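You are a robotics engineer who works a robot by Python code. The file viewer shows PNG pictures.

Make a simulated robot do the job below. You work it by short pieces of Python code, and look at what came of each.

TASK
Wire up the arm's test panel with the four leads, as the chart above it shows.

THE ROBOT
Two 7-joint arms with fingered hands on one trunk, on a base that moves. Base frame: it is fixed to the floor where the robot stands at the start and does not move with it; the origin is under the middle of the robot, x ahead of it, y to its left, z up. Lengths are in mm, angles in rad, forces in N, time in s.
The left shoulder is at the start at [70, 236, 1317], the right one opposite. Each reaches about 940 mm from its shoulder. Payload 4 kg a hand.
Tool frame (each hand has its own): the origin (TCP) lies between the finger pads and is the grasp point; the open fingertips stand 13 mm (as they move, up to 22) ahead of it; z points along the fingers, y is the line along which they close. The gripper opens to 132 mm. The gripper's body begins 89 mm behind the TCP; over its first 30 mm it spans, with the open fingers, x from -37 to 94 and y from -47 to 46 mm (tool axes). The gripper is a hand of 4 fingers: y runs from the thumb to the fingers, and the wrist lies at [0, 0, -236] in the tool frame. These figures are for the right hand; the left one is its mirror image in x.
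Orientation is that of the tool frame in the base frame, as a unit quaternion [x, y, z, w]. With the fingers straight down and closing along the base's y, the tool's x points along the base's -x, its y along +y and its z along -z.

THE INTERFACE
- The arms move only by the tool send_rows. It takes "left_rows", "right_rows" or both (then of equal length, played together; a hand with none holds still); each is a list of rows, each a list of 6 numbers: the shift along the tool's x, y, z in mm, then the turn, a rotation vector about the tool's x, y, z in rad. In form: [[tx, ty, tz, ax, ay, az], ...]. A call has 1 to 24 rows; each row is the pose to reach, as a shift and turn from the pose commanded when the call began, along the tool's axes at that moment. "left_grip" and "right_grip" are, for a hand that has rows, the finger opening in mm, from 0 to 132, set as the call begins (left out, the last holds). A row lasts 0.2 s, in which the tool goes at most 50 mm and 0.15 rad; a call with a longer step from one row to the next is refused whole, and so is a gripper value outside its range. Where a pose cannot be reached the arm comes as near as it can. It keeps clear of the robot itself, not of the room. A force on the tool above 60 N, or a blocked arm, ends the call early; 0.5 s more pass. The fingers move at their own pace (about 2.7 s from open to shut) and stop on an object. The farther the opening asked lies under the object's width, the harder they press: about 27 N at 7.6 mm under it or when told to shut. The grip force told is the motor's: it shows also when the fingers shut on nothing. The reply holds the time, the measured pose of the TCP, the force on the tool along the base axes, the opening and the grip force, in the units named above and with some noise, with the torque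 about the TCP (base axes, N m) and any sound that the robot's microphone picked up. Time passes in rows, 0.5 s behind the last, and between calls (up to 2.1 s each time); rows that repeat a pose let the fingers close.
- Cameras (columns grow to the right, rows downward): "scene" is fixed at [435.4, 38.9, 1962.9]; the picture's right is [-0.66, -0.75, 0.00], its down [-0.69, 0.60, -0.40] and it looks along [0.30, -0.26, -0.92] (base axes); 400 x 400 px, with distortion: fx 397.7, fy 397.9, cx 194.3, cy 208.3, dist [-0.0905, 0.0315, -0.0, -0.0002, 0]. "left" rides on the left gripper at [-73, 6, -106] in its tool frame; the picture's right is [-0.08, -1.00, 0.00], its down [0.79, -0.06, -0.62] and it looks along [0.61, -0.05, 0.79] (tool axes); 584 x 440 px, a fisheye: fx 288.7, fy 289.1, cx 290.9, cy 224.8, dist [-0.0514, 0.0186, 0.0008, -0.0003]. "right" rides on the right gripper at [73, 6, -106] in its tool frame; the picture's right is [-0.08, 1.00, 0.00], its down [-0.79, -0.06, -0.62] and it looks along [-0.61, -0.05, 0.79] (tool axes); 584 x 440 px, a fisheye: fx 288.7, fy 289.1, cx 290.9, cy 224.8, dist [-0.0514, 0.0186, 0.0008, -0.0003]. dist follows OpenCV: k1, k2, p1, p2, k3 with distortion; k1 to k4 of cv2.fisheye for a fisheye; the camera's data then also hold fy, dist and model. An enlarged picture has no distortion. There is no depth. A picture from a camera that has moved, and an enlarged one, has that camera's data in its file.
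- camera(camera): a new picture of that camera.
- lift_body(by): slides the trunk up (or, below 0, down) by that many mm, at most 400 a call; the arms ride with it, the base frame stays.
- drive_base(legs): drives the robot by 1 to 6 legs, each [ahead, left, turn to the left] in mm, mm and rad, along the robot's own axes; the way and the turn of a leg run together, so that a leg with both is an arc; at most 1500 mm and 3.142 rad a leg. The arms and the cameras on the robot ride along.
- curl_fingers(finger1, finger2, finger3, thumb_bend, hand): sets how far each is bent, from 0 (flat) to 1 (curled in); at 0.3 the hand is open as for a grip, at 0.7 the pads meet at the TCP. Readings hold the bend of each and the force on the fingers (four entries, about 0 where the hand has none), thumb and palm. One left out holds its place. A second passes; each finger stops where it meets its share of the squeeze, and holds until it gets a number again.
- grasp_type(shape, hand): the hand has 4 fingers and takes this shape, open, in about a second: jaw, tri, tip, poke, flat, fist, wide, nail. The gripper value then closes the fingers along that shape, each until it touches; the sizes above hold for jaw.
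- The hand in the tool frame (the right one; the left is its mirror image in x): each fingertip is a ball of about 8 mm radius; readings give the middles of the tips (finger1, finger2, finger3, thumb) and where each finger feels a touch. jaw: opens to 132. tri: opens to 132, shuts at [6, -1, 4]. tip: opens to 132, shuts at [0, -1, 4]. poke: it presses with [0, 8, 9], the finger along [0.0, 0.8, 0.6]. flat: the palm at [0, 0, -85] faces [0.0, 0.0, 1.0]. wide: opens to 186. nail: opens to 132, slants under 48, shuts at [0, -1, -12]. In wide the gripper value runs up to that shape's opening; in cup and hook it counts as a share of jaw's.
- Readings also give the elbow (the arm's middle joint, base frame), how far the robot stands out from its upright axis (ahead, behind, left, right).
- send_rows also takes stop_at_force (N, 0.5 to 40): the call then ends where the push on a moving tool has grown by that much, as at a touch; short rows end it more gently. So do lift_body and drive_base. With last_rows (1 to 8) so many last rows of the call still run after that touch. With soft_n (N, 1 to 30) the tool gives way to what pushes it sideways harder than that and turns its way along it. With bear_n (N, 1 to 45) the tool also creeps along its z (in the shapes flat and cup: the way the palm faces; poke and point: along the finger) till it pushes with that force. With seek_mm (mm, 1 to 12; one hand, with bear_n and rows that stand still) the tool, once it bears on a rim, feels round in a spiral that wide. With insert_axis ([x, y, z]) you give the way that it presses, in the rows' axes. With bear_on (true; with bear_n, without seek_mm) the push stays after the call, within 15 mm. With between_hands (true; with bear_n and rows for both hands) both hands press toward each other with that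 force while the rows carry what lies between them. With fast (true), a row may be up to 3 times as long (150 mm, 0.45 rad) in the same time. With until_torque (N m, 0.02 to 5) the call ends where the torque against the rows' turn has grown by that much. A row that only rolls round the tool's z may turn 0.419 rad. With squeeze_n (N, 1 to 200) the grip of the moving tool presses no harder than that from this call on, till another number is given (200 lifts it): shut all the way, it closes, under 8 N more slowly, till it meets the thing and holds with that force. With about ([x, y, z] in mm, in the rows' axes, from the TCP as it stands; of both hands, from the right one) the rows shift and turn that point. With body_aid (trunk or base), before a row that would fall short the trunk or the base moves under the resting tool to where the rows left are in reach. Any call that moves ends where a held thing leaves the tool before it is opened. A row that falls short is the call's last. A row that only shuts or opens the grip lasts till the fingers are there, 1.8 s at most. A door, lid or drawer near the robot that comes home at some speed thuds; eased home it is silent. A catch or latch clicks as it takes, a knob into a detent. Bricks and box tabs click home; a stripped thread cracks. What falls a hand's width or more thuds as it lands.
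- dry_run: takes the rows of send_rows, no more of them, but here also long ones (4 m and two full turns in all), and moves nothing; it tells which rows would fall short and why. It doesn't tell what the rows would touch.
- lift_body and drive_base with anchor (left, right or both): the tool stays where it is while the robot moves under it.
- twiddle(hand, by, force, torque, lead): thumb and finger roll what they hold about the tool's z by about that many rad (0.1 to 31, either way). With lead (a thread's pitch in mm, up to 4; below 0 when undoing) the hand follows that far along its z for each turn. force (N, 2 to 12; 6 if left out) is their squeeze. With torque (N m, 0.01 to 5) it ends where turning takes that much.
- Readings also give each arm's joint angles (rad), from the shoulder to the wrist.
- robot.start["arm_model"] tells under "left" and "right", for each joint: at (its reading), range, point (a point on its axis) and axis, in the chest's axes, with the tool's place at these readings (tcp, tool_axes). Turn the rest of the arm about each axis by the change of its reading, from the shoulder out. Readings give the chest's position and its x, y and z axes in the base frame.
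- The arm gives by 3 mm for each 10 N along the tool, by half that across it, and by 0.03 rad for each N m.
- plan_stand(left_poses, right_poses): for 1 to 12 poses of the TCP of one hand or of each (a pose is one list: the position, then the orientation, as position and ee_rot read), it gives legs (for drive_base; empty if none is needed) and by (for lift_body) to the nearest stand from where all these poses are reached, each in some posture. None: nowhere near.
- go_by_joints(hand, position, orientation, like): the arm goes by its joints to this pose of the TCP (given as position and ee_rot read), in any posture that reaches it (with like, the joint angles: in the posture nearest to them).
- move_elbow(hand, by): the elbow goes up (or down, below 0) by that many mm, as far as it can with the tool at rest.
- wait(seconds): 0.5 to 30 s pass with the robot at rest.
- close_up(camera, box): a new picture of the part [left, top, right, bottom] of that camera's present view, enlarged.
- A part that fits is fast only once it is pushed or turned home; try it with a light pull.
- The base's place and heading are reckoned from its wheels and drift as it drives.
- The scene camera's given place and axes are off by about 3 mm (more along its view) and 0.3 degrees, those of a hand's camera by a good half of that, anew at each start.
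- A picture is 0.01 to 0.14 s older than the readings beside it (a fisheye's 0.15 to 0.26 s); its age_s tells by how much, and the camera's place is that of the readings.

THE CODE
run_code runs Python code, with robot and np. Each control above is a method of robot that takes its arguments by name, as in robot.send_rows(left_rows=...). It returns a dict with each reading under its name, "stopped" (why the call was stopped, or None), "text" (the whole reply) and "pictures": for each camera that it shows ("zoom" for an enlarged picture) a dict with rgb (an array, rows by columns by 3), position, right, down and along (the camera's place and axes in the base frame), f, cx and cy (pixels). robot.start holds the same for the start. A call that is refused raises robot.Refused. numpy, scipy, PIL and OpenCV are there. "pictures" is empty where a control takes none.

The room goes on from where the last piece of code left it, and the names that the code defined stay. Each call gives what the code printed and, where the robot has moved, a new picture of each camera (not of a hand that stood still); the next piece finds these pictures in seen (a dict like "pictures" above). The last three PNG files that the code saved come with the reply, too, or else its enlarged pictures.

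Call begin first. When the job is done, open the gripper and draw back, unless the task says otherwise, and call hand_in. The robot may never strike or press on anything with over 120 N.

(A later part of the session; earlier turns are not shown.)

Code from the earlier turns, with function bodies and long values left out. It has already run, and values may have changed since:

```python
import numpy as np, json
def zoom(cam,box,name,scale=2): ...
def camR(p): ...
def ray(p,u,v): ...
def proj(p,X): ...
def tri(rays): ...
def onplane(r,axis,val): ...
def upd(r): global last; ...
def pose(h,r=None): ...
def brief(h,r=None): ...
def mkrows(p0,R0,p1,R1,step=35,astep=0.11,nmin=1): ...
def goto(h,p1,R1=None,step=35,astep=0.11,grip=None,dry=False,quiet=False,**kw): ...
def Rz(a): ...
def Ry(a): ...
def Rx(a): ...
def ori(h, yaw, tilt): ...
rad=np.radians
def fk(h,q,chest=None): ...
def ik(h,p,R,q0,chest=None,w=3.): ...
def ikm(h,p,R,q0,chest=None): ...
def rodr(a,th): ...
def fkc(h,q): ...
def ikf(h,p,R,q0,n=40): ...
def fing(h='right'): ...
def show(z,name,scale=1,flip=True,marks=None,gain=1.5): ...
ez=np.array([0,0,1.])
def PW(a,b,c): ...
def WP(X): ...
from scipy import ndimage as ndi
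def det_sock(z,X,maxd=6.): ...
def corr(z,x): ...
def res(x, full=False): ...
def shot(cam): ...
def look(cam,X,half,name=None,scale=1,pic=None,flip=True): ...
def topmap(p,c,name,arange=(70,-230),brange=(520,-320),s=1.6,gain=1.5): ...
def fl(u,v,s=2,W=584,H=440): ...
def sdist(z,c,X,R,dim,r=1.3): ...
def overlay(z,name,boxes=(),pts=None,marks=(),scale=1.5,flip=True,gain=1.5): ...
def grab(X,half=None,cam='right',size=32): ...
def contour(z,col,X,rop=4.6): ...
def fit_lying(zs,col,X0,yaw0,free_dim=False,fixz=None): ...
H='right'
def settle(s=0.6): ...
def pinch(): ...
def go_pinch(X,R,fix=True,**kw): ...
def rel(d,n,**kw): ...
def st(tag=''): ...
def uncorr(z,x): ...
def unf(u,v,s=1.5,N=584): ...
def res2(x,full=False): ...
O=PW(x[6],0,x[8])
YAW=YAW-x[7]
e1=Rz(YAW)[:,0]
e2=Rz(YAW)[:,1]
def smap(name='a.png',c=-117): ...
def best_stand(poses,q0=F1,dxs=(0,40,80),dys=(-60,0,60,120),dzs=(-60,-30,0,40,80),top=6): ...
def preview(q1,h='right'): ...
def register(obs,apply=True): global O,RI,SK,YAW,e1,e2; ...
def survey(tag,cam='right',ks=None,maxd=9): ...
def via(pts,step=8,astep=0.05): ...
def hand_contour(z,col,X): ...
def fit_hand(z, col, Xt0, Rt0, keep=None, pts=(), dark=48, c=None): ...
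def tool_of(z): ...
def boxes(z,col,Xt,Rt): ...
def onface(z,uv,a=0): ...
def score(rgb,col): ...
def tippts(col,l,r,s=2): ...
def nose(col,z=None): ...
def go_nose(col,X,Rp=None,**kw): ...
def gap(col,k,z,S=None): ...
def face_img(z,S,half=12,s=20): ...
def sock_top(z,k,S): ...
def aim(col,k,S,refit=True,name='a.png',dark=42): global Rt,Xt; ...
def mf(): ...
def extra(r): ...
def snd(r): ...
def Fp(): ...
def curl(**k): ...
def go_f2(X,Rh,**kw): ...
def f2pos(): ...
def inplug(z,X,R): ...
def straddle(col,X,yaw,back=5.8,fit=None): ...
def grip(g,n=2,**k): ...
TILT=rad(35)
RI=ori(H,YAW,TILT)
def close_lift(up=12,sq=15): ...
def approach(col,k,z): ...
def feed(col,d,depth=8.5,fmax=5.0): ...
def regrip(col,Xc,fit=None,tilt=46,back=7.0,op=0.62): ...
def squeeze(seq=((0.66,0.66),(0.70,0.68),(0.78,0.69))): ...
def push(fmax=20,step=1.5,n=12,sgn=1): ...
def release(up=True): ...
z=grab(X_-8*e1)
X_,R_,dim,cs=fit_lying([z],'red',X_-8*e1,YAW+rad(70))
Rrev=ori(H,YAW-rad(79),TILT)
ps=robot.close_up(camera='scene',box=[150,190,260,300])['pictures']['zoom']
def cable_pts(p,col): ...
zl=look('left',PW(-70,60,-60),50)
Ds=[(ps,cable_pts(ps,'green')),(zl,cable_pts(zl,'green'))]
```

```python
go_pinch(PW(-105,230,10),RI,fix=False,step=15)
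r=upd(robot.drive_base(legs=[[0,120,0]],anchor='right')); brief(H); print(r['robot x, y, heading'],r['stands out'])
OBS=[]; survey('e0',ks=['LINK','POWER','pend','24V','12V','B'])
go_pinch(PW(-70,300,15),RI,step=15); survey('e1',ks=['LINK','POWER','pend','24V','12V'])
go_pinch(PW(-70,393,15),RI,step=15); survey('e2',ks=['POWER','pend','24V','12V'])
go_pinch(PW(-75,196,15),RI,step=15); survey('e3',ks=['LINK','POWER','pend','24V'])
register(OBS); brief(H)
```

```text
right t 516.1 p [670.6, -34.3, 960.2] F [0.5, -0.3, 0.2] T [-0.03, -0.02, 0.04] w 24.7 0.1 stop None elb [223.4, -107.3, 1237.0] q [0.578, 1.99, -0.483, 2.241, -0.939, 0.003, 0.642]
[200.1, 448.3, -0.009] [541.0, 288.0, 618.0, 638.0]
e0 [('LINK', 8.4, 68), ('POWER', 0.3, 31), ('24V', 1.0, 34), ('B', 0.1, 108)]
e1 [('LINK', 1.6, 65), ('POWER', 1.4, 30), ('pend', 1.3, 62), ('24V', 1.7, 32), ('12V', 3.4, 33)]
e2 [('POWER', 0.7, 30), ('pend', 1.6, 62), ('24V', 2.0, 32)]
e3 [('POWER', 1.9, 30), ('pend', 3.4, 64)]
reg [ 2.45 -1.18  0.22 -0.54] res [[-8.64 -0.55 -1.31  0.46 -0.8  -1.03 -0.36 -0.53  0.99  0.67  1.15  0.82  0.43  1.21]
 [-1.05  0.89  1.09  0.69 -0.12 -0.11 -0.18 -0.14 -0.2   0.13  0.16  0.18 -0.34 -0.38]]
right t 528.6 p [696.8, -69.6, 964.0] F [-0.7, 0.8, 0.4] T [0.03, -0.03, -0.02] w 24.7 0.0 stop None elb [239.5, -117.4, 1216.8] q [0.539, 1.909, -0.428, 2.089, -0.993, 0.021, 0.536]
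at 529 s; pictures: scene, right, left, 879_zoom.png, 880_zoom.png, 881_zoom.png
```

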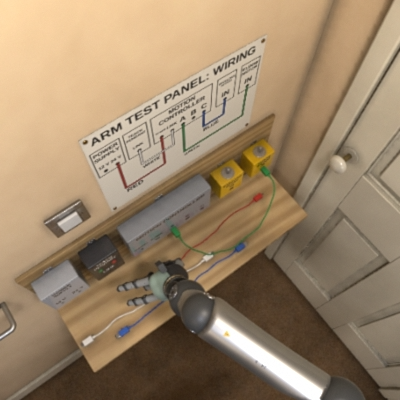

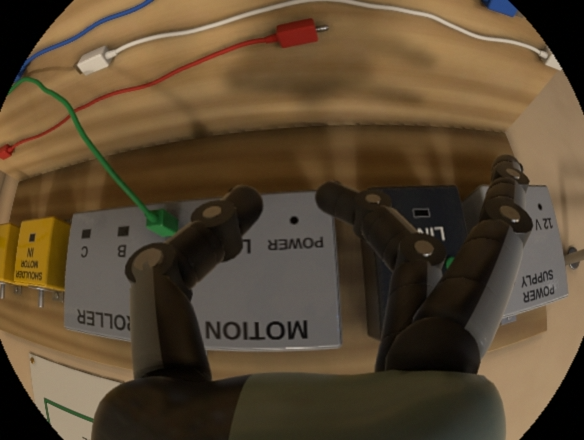

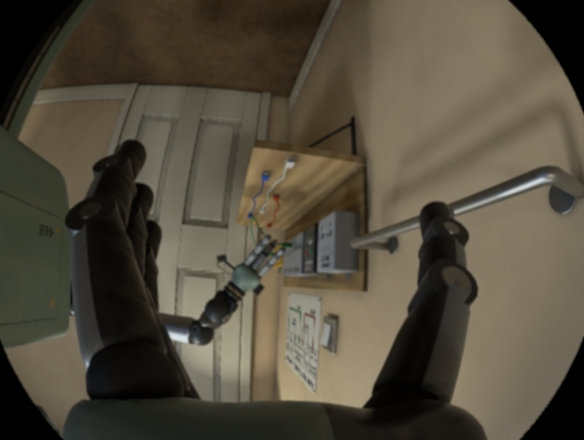

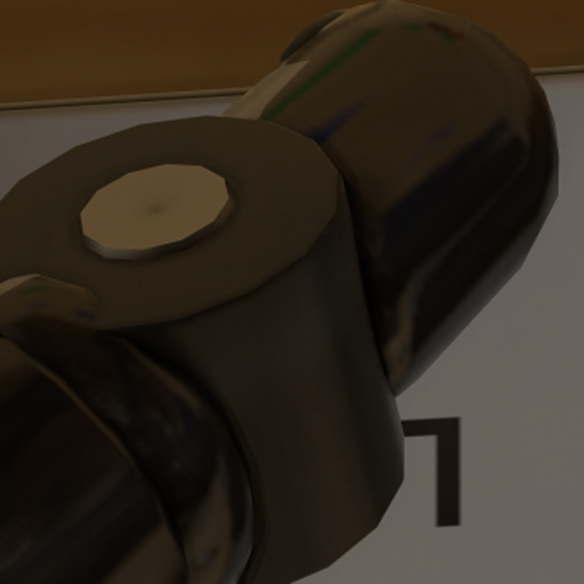

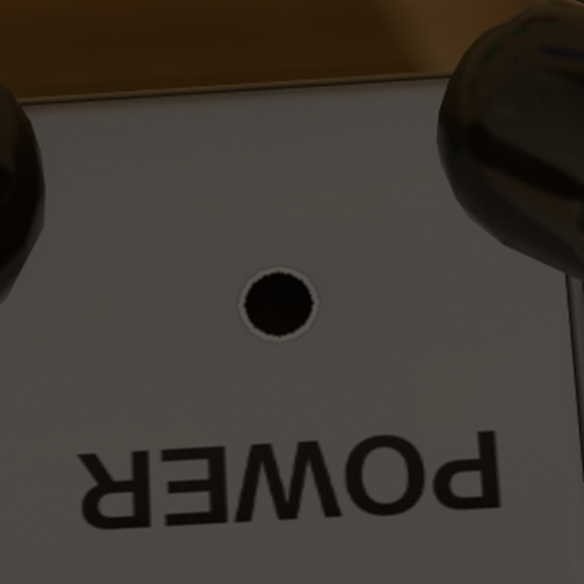

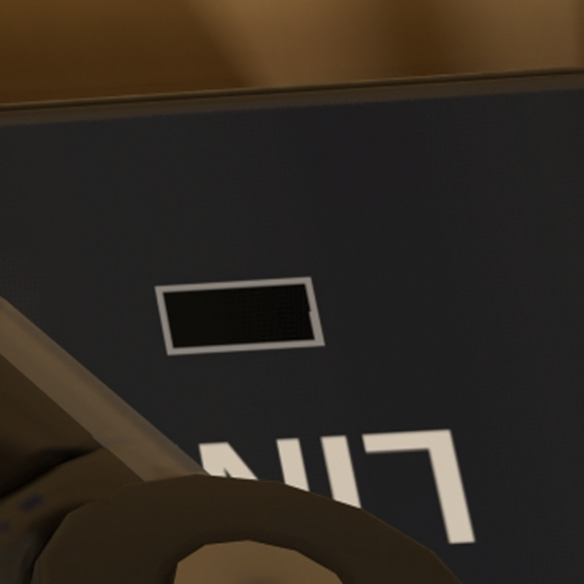

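```python
go_pinch(PW(-110,260,-20),ori(H,YAW+rad(35),rad(25)),fix=False,step=15,astep=0.08)
go_pinch(PW(-90,250,-75),ori(H,YAW+rad(98),rad(8)),fix=False,step=12,astep=0.08); st(); brief(H)
Xr=PW(-78,210,-118)
z=grab(Xr); Xr,R,dim,cs=fit_lying([z],'red',Xr,YAW+rad(101)); overlay(z,'a.png',[(Xr,R,dim)],marks=[pinch()]);
z2=look('scene',PW(-78,160,-60),45,'b.png',2)
```

```text
pinch [-88.12 247.39 -75.99] F [ 0.56 -0.76  0.8 ] w 24.7 0.2 stop None []
right t 533.9 p [691.2, -20.7, 874.1] F [0.5, -0.8, 0.8] T [-0.02, 0.06, 0.03] w 24.7 0.2 stop None elb [410.8, -46.2, 1304.4] q [-0.527, 2.3, 0.108, 1.707, -0.862, 0.656, -1.028]
red abc [ -75.78  211.23 -119.01] yaw 101.8 dim [27.4 15.1 13.8] inl 0.89 off [-0.  0.]
at 535 s; pictures: scene, right, a.png, b.png
```

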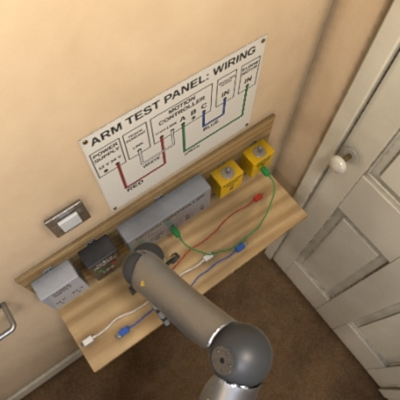

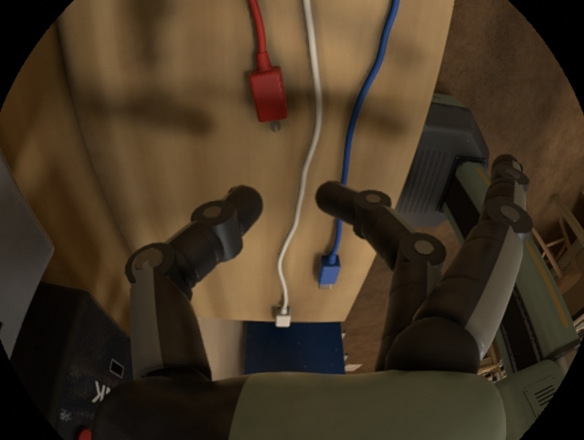

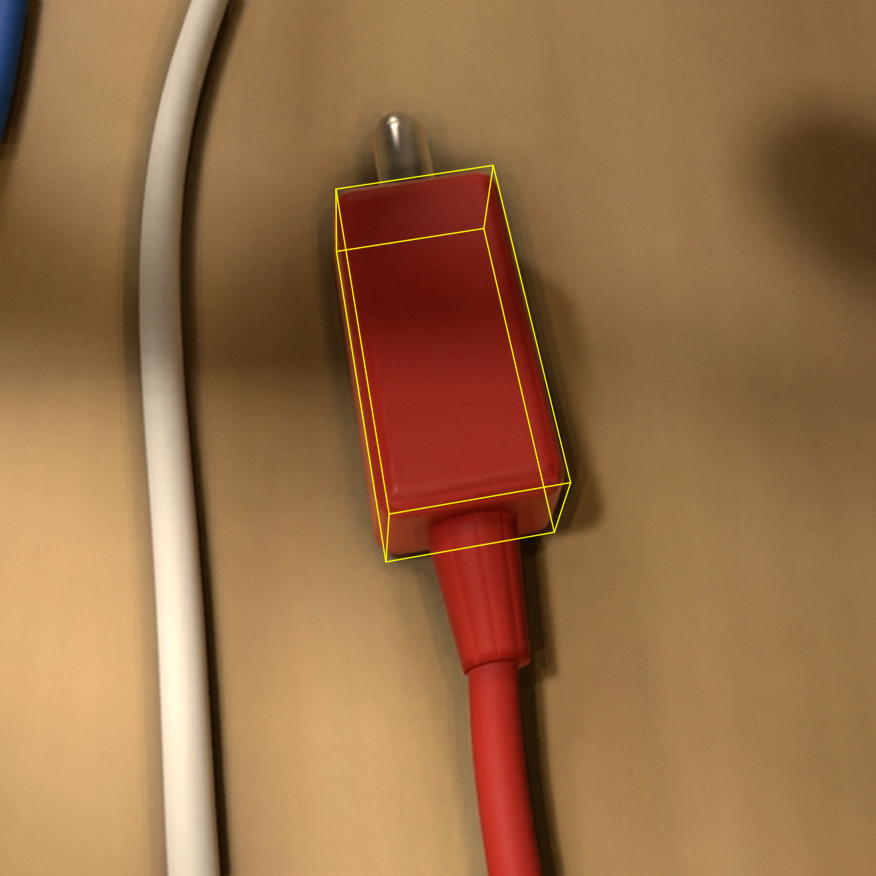

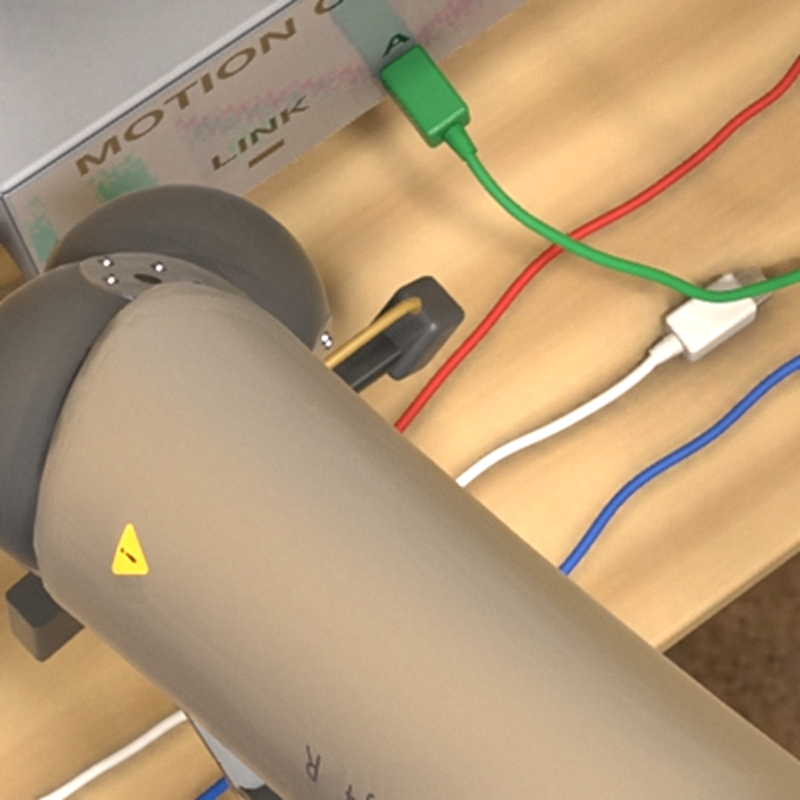

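```python
T0=TILT; TILT=rad(4)
grip(21)
go_pinch(Xr+[0,0,22]+2*R[:,0],ori(H,YAW+rad(100),TILT),step=6,stop_at_force=3); st()
Xr,R=straddle('red',Xr,YAW+rad(101),back=-1.0)
z2=look('scene',PW(-78,160,-60),45,'b.png',2)
```

```text
tip bend [0.03, 0.64, 0.02, 0.64] tips [[23.3, 100.5, -10.1], [0.1, 18.1, 4.7], [-23.9, 101.0, -10.8], [0.4, -21.0, 3.9]] ff [0.1, 0.0, 0.1, 0.0, 0.0, 0.0] w 20.0 0.1
 pinch [-77.66 213.84 -95.32] F [ 0.56  0.55 -0.8 ] w 19.9 0.0 stop None []
 pinch [ -75.89  212.9  -106.22] F [ 0.86  0.47 -0.6 ] w 19.9 0.0 stop None []
red abc [ -75.83  207.7  -115.69] yaw 101.2 dim [27.4 15.1 13.8] inl 0.86 off [ 0. -0.]
pinch in plug [ 5.37 -1.57  9.76]
touch pinch [ -76.86  208.69 -114.72] F [ 0.62 -0.25  1.5 ] w 20.1 0.1 stop stopped in row 13 (right hand): the force on the tool changed by as much as was asked; the commanded pose now lies on the row's line, as far along as the tool got []
[None, None, None, [5.4, -21.8, 14.6]] [-0.23 -0.27  1.1 ]
red abc [ -76.97  209.97 -114.79] yaw 101.3 dim [27.4 15.1 13.8] inl 0.82 off [0. 0.]
pinch in plug [1.84 0.32 1.28]
at 547 s; pictures: scene, right, a.png, b.png
```

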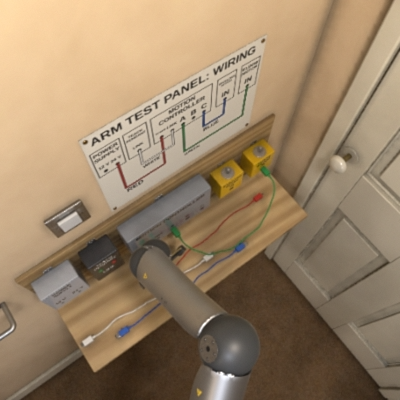

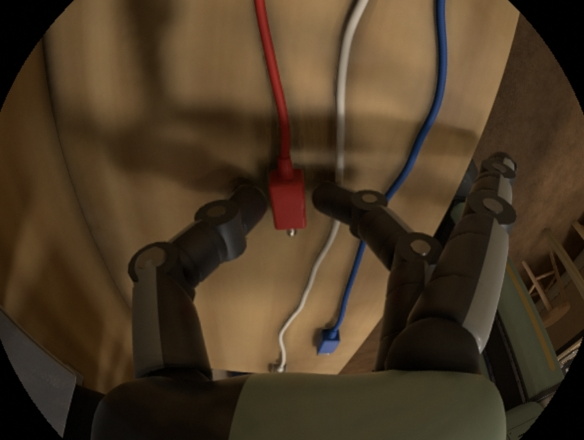

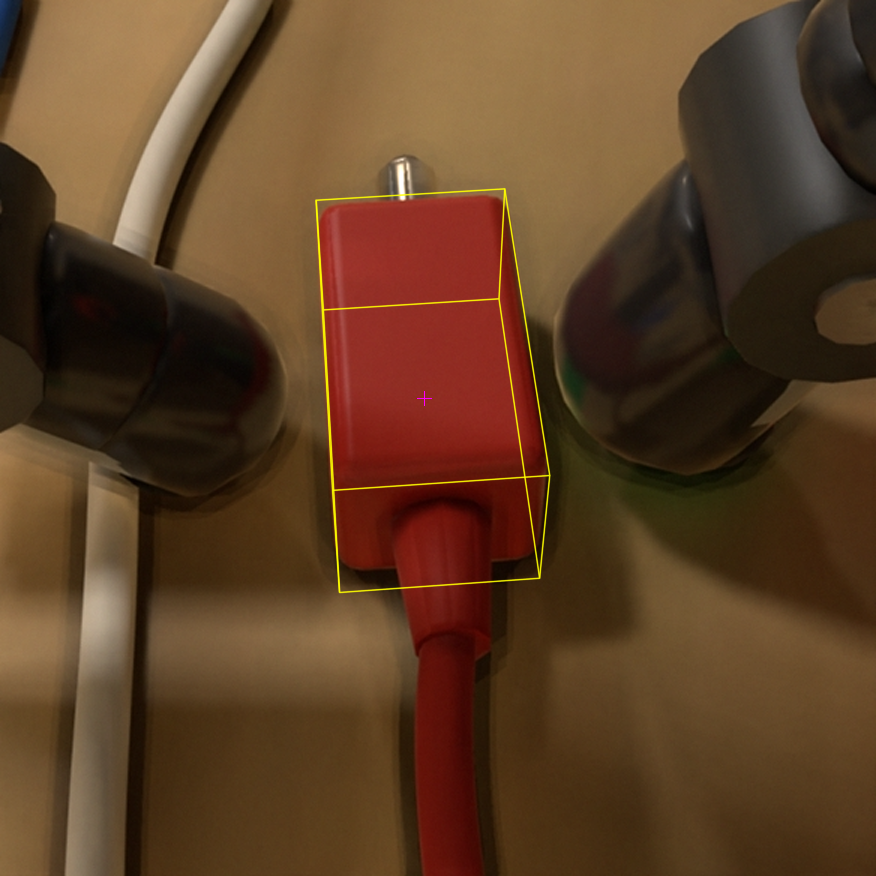

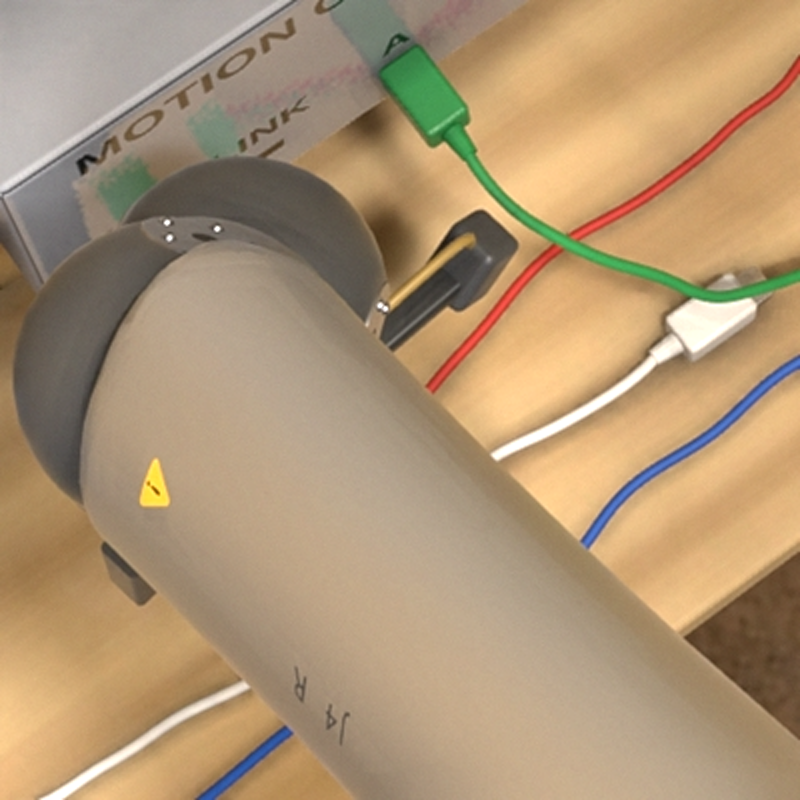

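```python
grip(0,squeeze_n=15); rel([0,0,14],6); curl(finger1=0,finger3=0); fing()
z=grab(pinch(),size=26); overlay(z,'a.png',marks=[pinch()])
Ru=ori(H,YAW+rad(90),rad(4))
go_pinch(PW(-68,300,-98),ori(H,YAW+rad(94),rad(4)),fix=False,step=8,stop_at_force=None) if False else go_pinch(PW(-68,300,-98),ori(H,YAW+rad(94),rad(4)),fix=False,step=8)
st(); fing()
go_pinch(PW(-66,420,-98),Ru,fix=False,step=8); st(); fing(); brief(H)
smap('b.png');
```

```text
tip bend [0.18, 0.68, 0.25, 0.66] tips [[23.2, 86.4, -0.6], [0.0, 12.8, 5.3], [-22.3, 79.3, 3.5], [0.2, -15.4, 3.6]] ff [0.1, 13.4, 0.1, 0.1, 13.8, 0.0] w 12.1 15.1
fingers bend [0.03, 0.68, 0.04, 0.66] tips [[22.4, 98.3, -8.8], [0.0, 12.8, 5.3], [-22.6, 100.5, -10.1], [0.2, -15.4, 3.6]] ff [0.0, 13.4, 0.1, 0.1, 13.5, 0.0] w 102.5 13.3
 pinch [-68.98 300.57 -96.92] F [ 0.53 -0.36  0.2 ] w 100.7 13.2 stop None []
fingers bend [0.05, 0.68, 0.01, 0.66] tips [[23.2, 98.3, -7.6], [0.0, 12.8, 5.3], [-23.9, 103.1, -12.9], [0.2, -15.4, 3.6]] ff [0.0, 13.4, 0.0, 0.0, 13.4, 0.0] w 100.7 13.2
 pinch [-64.4  420.03 -98.12] F [-0.1  -0.01 -0.7 ] w 100.7 13.5 stop None []
fingers bend [0.05, 0.68, 0.01, 0.66] tips [[23.2, 98.3, -7.6], [0.0, 12.8, 5.3], [-23.9, 103.1, -12.9], [0.2, -15.4, 3.6]] ff [0.0, 13.5, 0.1, 0.0, 13.4, 0.0] w 100.7 13.5
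right t 558.7 p [728.7, 149.9, 852.0] F [-0.1, 0.0, -0.7] T [0.02, 0.01, 0.0] w 100.7 13.5 stop None elb [489.4, 4.6, 1289.3] q [-0.81, 2.454, 0.569, 1.847, -0.922, 0.45, -0.473]
at 559 s; pictures: scene, right, a.png, b.png
```

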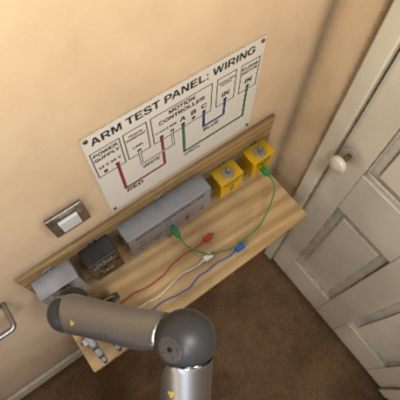

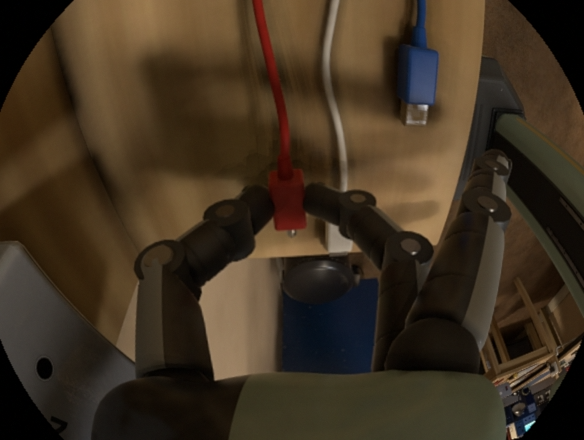

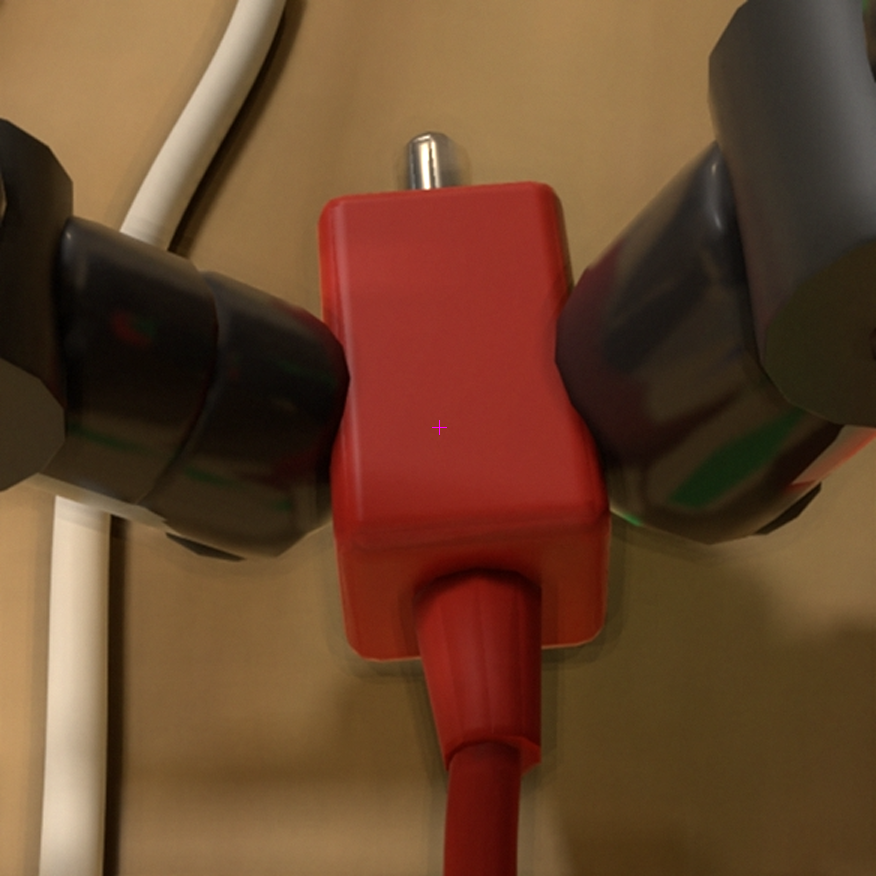

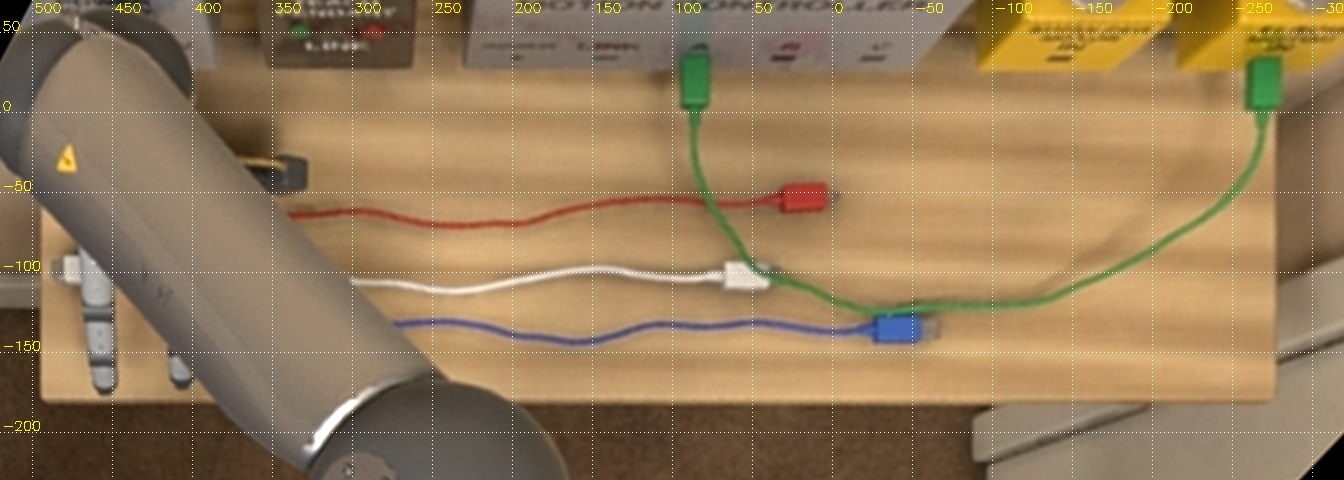

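```python
go_pinch(PW(-66,420,-109),Ru,step=4)
r=rel([0,0,-9],16,stop_at_force=2.0); st('touch')
grip(24); rel([0,0,28],6,stop_at_force=3); st()
z=grab(PW(-66,420,-118)); fit_lying([z],'red',PW(-66,420,-118),YAW+rad(90)); overlay(z,'a.png')
TILT=T0
go_pinch(PW(-150,330,-10),ori(H,YAW+rad(70),rad(20)),fix=False,step=15)
go_pinch(PW(-190,150,60),ori(H,YAW+rad(50),rad(20)),fix=False,step=20); st(); brief(H)
Ru=ori(H,YAW+rad(90),rad(4)); Rg=ori(H,YAW-rad(90),TILT)
best_stand([(PW(-135,-47,-114),Ru),(PW(-150,-135,-114),Ru),(PW(-150,-130,-114),Rg),(PW(-20,-107,0),RI)],q0=[-0.5,2.2,0.1,1.6,-0.6,1.0,-0.7],dxs=(-40,0),dys=(-240,-180,-120),dzs=(-60,0),top=6)
```

```text
touch pinch [ -66.37  420.54 -115.42] F [ 0.01 -1.3   1.7 ] w 100.6 14.5 stop stopped in row 16 (right hand): the force on the tool changed by as much as was asked; the commanded pose now lies on the row's line, as far along as the tool got []
tip bend [0.08, 0.7, 0.04, 0.63] tips [[23.3, 95.2, -6.0], [0.5, 11.2, 2.3], [-22.2, 100.2, -9.3], [0.3, -19.4, 1.7]] ff [0.1, 5.5, 0.1, 0.0, 5.4, 0.0] w 21.5 0.0
 pinch [-65.09 418.44 -88.72] F [ 0.14  0.71 -0.4 ] w 22.9 0.0 stop None []
red abc [ -66.36  421.27 -116.34] yaw 91.3 dim [27.4 15.1 13.8] inl 0.8 off [0. 0.]
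 pinch [-191.89  149.05   59.65] F [-0.65  0.65 -1.1 ] w 22.9 0.1 stop None []
right t 574.1 p [578.9, -110.3, 1009.5] F [-0.6, 0.7, -1.1] T [-0.02, -0.02, 0.02] w 22.9 0.1 stop None elb [215.1, -86.5, 1290.4] q [0.442, 2.149, -0.431, 1.77, -1.21, 0.761, -0.637]
0.2 (-40, -240, -60) [-0.37  2.29 -0.05  1.72 -0.91  0.64 -1.  ] [-0.36  2.23 -0.17  1.53 -0.97  0.7  -1.26] [-0.56  2.36  0.12  1.87 -1.27  0.02  2.31] [-0.02  2.1  -0.1   1.68 -0.76  0.3   0.47]
-1 (-40, -240, 0) [-0.49  2.25 -0.05  1.73 -0.8   0.54 -0.96] [-0.47  2.18 -0.16  1.54 -0.85  0.62 -1.2 ] [ 1.81  1.22 -1.83  1.75 -1.47 -0.42  2.24] [ 2.    1.52 -1.73  1.64 -1.24 -0.08  0.18]
-1 (-40, -180, -60) [-0.42  2.3  -0.15  1.56 -0.86  0.73 -1.13] [-0.48  2.25 -0.23  1.31 -0.89  0.84 -1.37] [ 1.78  1.31 -1.47  1.59 -1.47 -0.51  1.99] [ 2.    1.44 -1.56  1.34 -1.41 -0.03 -0.03]
-1 (-40, -180, 0) [-0.53  2.25 -0.14  1.57 -0.75  0.64 -1.08] [-0.58  2.2  -0.21  1.33 -0.77  0.76 -1.3 ] [ 1.57  1.31 -1.54  1.58 -1.47 -0.57  2.  ] [ 1.73  1.5  -1.44  1.42 -1.25 -0.03 -0.02]
-1 (-40, -120, -60) [-0.51  2.32 -0.23  1.36 -0.78  0.85 -1.23] [-0.66  2.27 -0.3   1.06 -0.75  1.03 -1.41] [ 1.49  1.33 -1.18  1.36 -1.47 -0.69  1.74] [ 1.86  1.37 -1.36  1.02 -1.44 -0.05 -0.29]
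-1 (-40, -120, 0) [-0.62  2.26 -0.2   1.37 -0.68  0.76 -1.17] [-0.76  2.21 -0.25  1.08 -0.63  0.94 -1.33] [ 1.32  1.34 -1.24  1.39 -1.47 -0.68  1.73] [ 1.52  1.44 -1.17  1.13 -1.3  -0.01 -0.26]
at 574 s; pictures: scene, right, a.png
```

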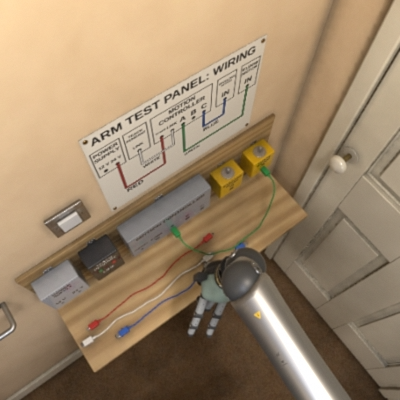

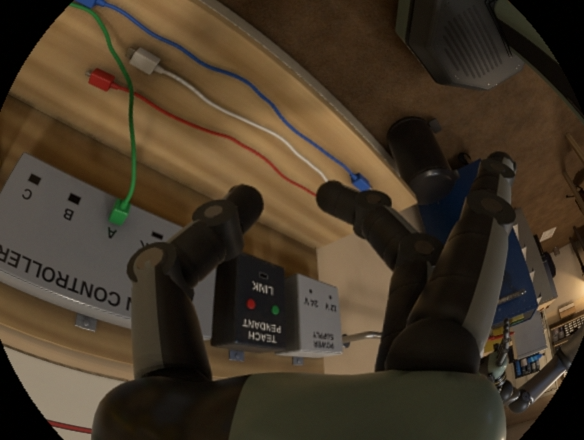

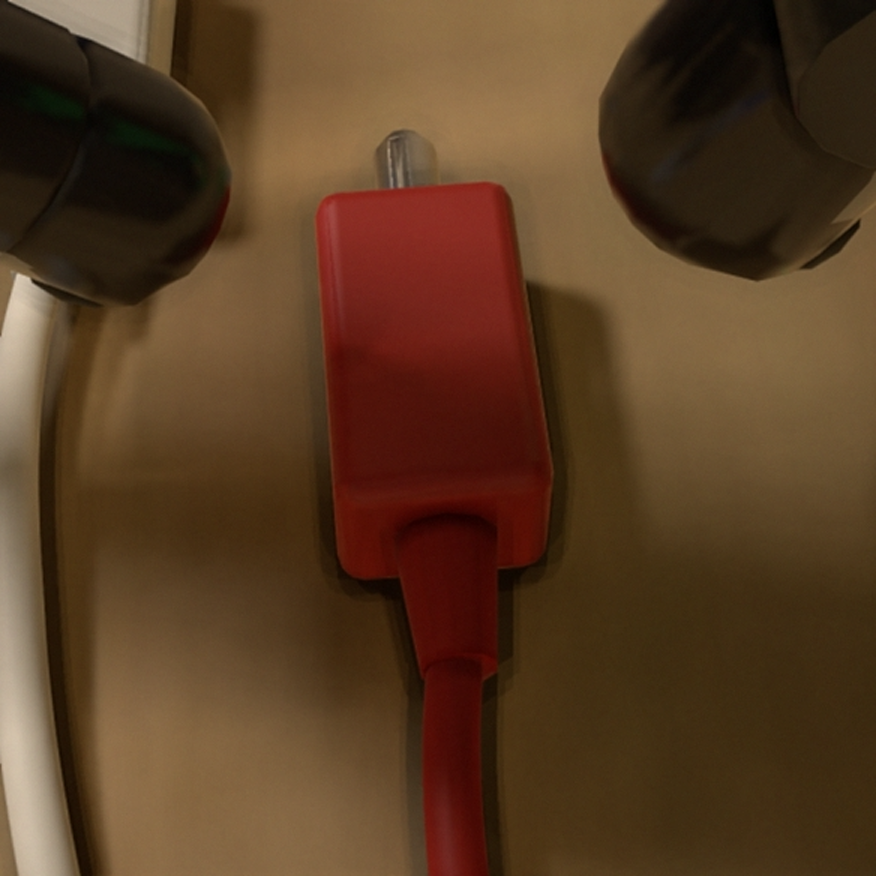

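```python
r=upd(robot.drive_base(legs=[[-25,-170,0]])); r=upd(robot.lift_body(by=-30,anchor='right')); st(); brief(H); print(r['robot x, y, heading'],r['chest position'])
go_pinch(PW(-150,-30,50),ori(H,YAW,rad(30)),step=15,grip=50); OBS=[]; survey('f0',ks=['shoulder','C','B','LINK','POWER'])
go_pinch(PW(-80,-100,35),RI,step=15); survey('f1',ks=['shoulder','C','B'])
go_pinch(PW(-80,0,35),RI,step=15); survey('f2',ks=['shoulder','C','B','LINK'])
register(OBS); brief(H)
go_pinch(PW(-160,-60,-10),ori(H,YAW+rad(45),rad(15)),step=15,fix=False)
go_pinch(PW(-160,-80,-60),Ru,step=15); st(); brief(H)
settle(); p=shot('right'); topmap(p,-121,'a.png',arange=(-40,-200),brange=(60,-180),s=4,gain=1.8)
Xb=PW(-129,-47,-118); z=grab(Xb); Xb,R,dim,cs=fit_lying([z],'blue',Xb,YAW-rad(90)); overlay(z,'b.png',[(Xb,R,dim)]);
```

```text
pinch [-202.36  -20.25   59.05] F [-0.16  0.79 -0.3 ] w 22.9 0.2 stop None []
right t 577.2 p [554.8, -278.2, 1008.9] F [-0.1, 0.8, -0.3] T [0.01, -0.04, 0.01] w 22.9 0.2 stop None elb [195.8, -241.4, 1277.9] q [0.393, 2.194, -0.367, 1.728, -1.241, 0.826, -0.658]
[174.6, 281.9, -0.006] [177.8, 281.8, 1086.6]
f0 [('shoulder', 4.8, 74), ('C', 3.9, 108), ('LINK', 4.1, 71)]
f1 [('shoulder', 2.0, 115), ('C', 3.3, 111), ('B', 3.4, 112)]
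f2 [('C', 2.6, 107), ('LINK', 1.4, 70)]
reg [ 0.66  3.49 -0.51 -1.44] res [[-0.99 -0.41 -0.53  1.51 -0.1  -0.19  0.93  2.2 ]
 [-0.11  0.25  0.15 -0.   -0.03 -0.09  0.03 -0.16]]
right t 588.1 p [676.9, -266.1, 983.5] F [0.0, 0.6, 0.3] T [0.0, -0.02, 0.0] w 48.8 0.2 stop None elb [217.1, -283.5, 1192.7] q [0.504, 1.908, -0.269, 1.944, -1.114, 0.14, 0.45]
 pinch [-161.49  -80.51  -60.21] F [-0.51  0.06  0.4 ] w 48.8 0.0 stop None []
right t 593.1 p [592.8, -338.6, 889.4] F [-0.5, 0.1, 0.4] T [-0.01, -0.01, 0.01] w 48.8 0.0 stop None elb [328.8, -223.6, 1286.3] q [-0.255, 2.271, -0.278, 1.55, -0.948, 0.752, -1.288]
blue abc [-129.81  -41.42 -118.3 ] yaw -90.5 dim [27.4 15.4 13.5] inl 0.59 off [0. 0.]
at 594 s; pictures: scene, right, left, a.png, b.png
```

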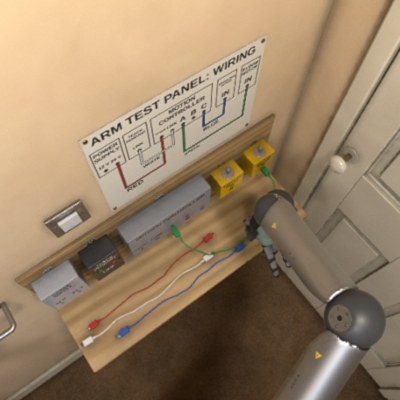

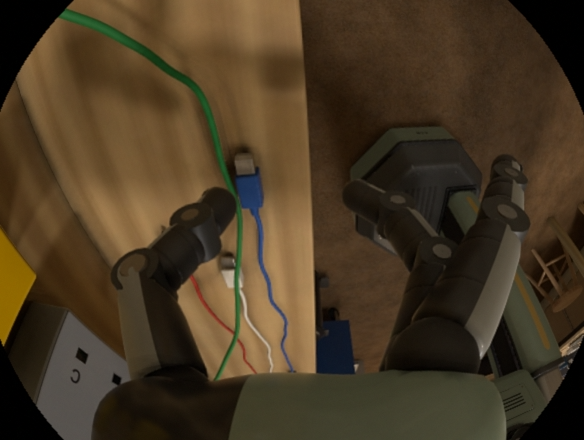

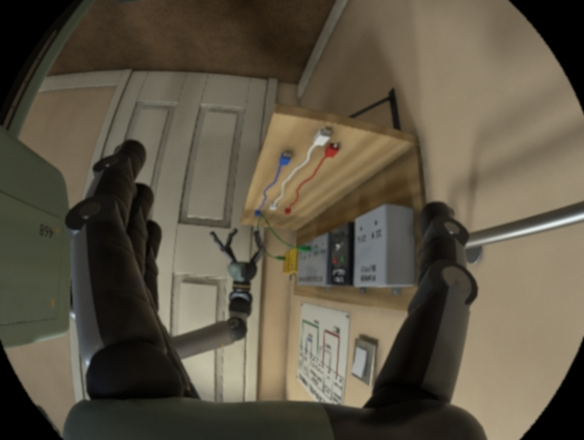

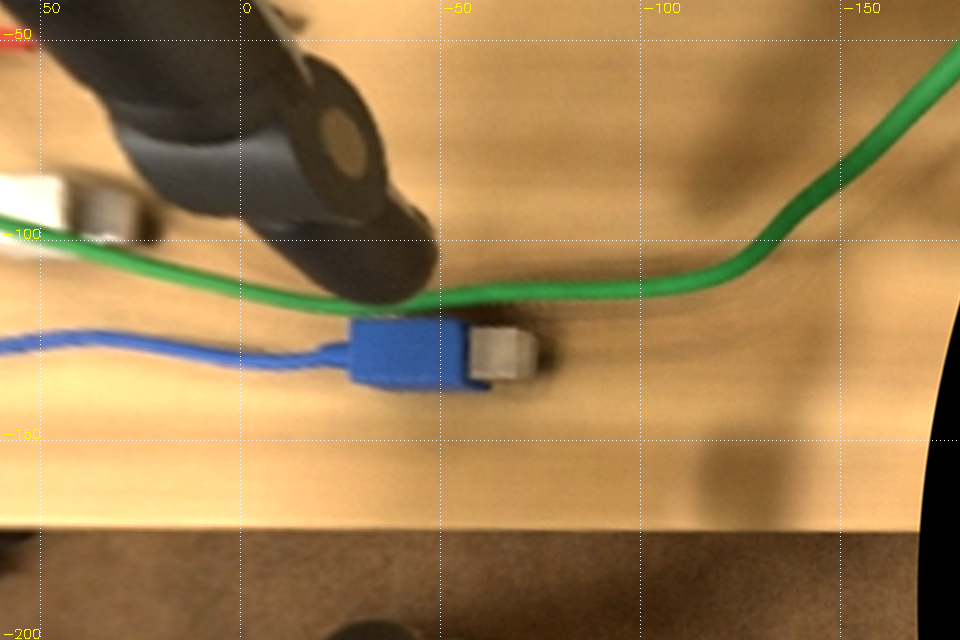

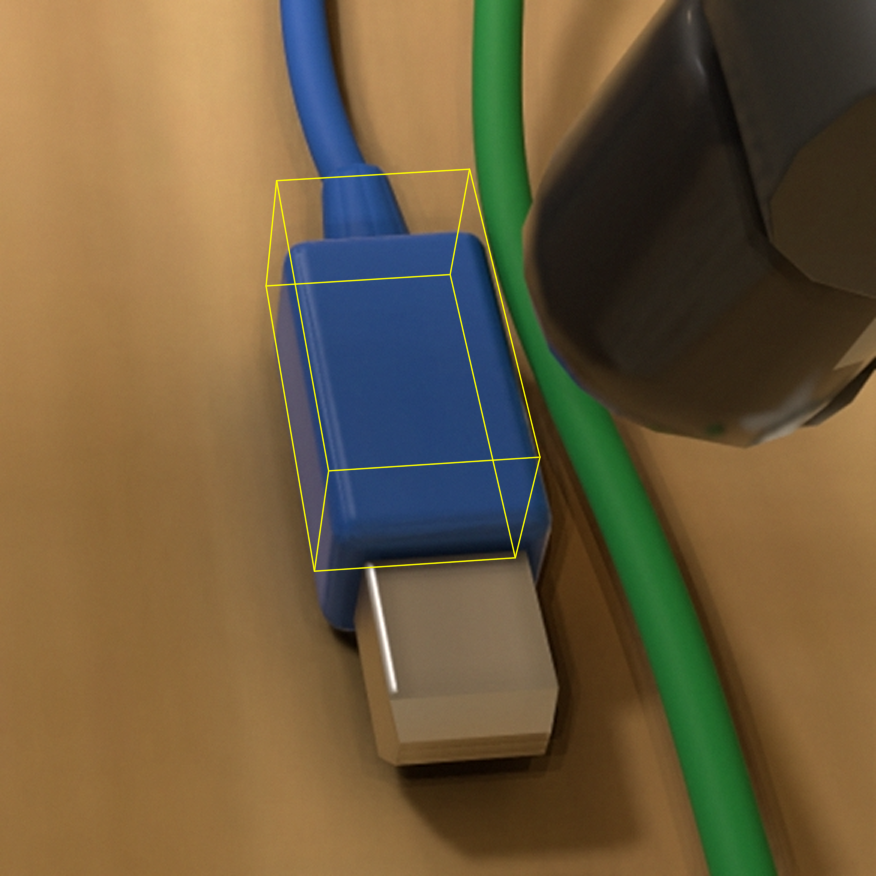

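```python
fing()
go_pinch(PW(-165,-94,-106),Ru,step=8,stop_at_force=3); st()
r=rel([0,0,-12],20,stop_at_force=2.0); st('touch'); c0=WP(pinch())[2]
rel([0,0,1.0],1); st()
go_pinch(PW(-134,-90,c0+0.8),Ru,step=3,fix=False,stop_at_force=4); st()
go_pinch(PW(-134,-47,c0+0.8),Ru,step=3,fix=False,stop_at_force=4); st()
settle(); p=shot('right'); topmap(p,-121,'a.png',arange=(-40,-200),brange=(60,-180),s=4,gain=1.8)
z=grab(Xb,size=40); Xb,R,dim,cs=fit_lying([z],'blue',PW(-130,-47,-118),YAW-rad(90)); overlay(z,'b.png',[(Xb,R,dim)],marks=[pinch()]);
```

```text
tip bend [0.01, 0.55, 0.01, 0.55] tips [[23.0, 101.3, -11.7], [-1.1, 33.2, 5.5], [-23.5, 103.2, -11.4], [0.3, -35.2, 4.3]] ff [0.0, 0.0, 0.1, 0.0, 0.1, 0.1] w 48.8 0.0
 pinch [-164.9   -93.62 -104.01] F [-0.38 -0.23 -0.3 ] w 48.8 0.0 stop None []
touch pinch [-165.18  -93.82 -115.7 ] F [-1.05 -0.68 -0.8 ] w 49.7 0.0 stop stopped in row 19 (right hand): the force on the tool changed by as much as was asked; the commanded pose now lies on the row's line, as far along as the tool got []
 pinch [-164.35  -92.85 -114.5 ] F [-0.73  0.35  0.2 ] w 49.8 0.1 stop None []
 pinch [-136.    -91.4  -114.11] F [-0.24  0.58  0.2 ] w 49.0 0.2 stop None []
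 pinch [-133.95  -47.13 -113.91] F [ 0.84 -0.54 -0.2 ] w 48.6 0.1 stop None []
blue abc [-130.49  -42.61 -118.8 ] yaw -90.0 dim [27.4 15.4 13.5] inl 0.74 off [0. 0.]
at 610 s; pictures: scene, right, a.png, b.png
```

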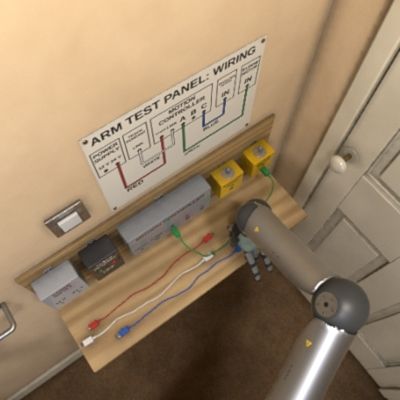

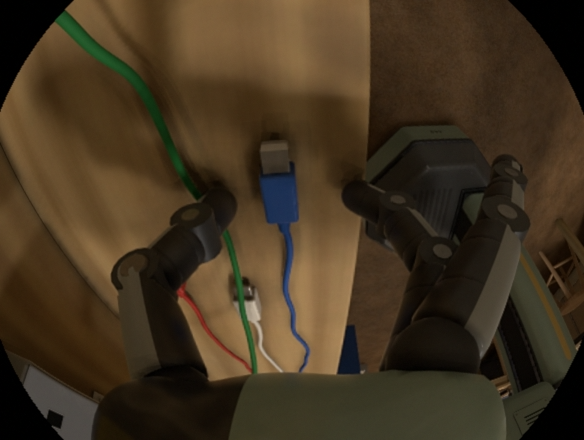

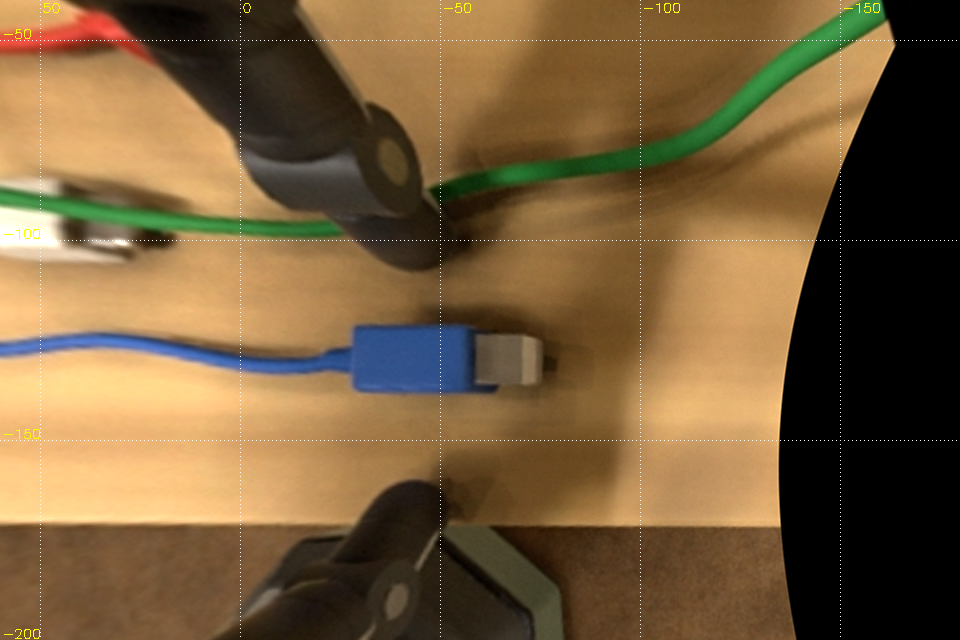

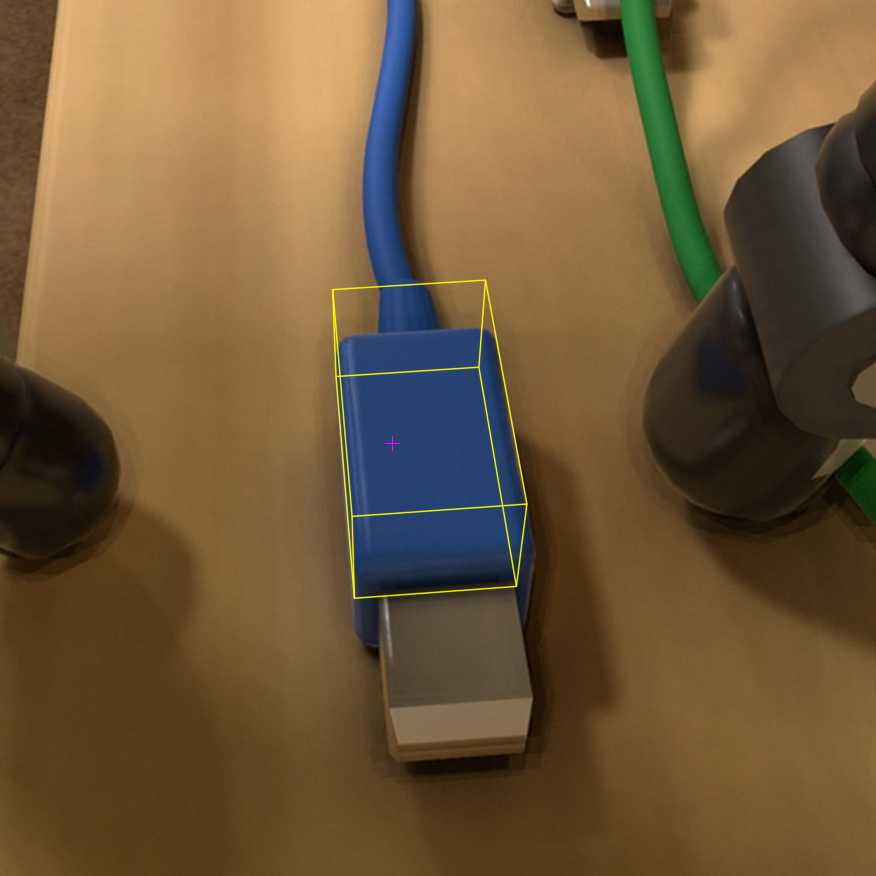

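```python
go_pinch(PW(-130.5,-48,c0+1),Ru,step=2,fix=False,grip=24); settle(); st(); fing()
r=rel([0,0,-4],8,stop_at_force=2.0); st('touch')
z=grab(pinch(),size=30); overlay(z,'a.png',marks=[pinch()])
grip(0,squeeze_n=15); rel([0,0,12],6); curl(finger1=0,finger3=0); fing()
z=grab(pinch(),size=30); overlay(z,'b.png',marks=[pinch()]);
```

```text
pinch [-131.11  -47.94 -114.71] F [-1.01  0.12  2.1 ] w 24.0 0.0 stop None []
tip bend [0.01, 0.62, 0.01, 0.63] tips [[23.6, 102.6, -12.4], [-0.9, 22.2, 6.1], [-23.0, 102.0, -10.7], [-0.3, -22.1, 4.1]] ff [0.0, 0.0, 0.2, 0.0, 2.5, 0.1] w 24.0 0.0
touch pinch [-130.72  -47.71 -114.61] F [-0.07 -0.41  1.1 ] w 23.2 0.1 stop stopped in row 4 (right hand): the force on the tool changed by as much as was asked; the commanded pose now lies on the row's line, as far along as the tool got []
tip bend [0.17, 0.67, 0.15, 0.67] tips [[22.9, 88.7, -1.5], [-0.1, 13.5, 5.1], [-22.8, 88.6, -1.9], [-0.6, -15.3, 3.5]] ff [0.1, 15.3, 0.1, 0.0, 17.5, 0.1] w 9.2 15.5
fingers bend [0.04, 0.67, 0.05, 0.67] tips [[23.5, 98.9, -9.4], [-0.1, 13.5, 5.1], [-22.4, 98.8, -9.2], [-0.6, -15.3, 3.5]] ff [0.0, 15.5, 0.0, 0.1, 15.3, 0.0] w 102.4 15.0
at 618 s; pictures: scene, right, a.png, b.png
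```

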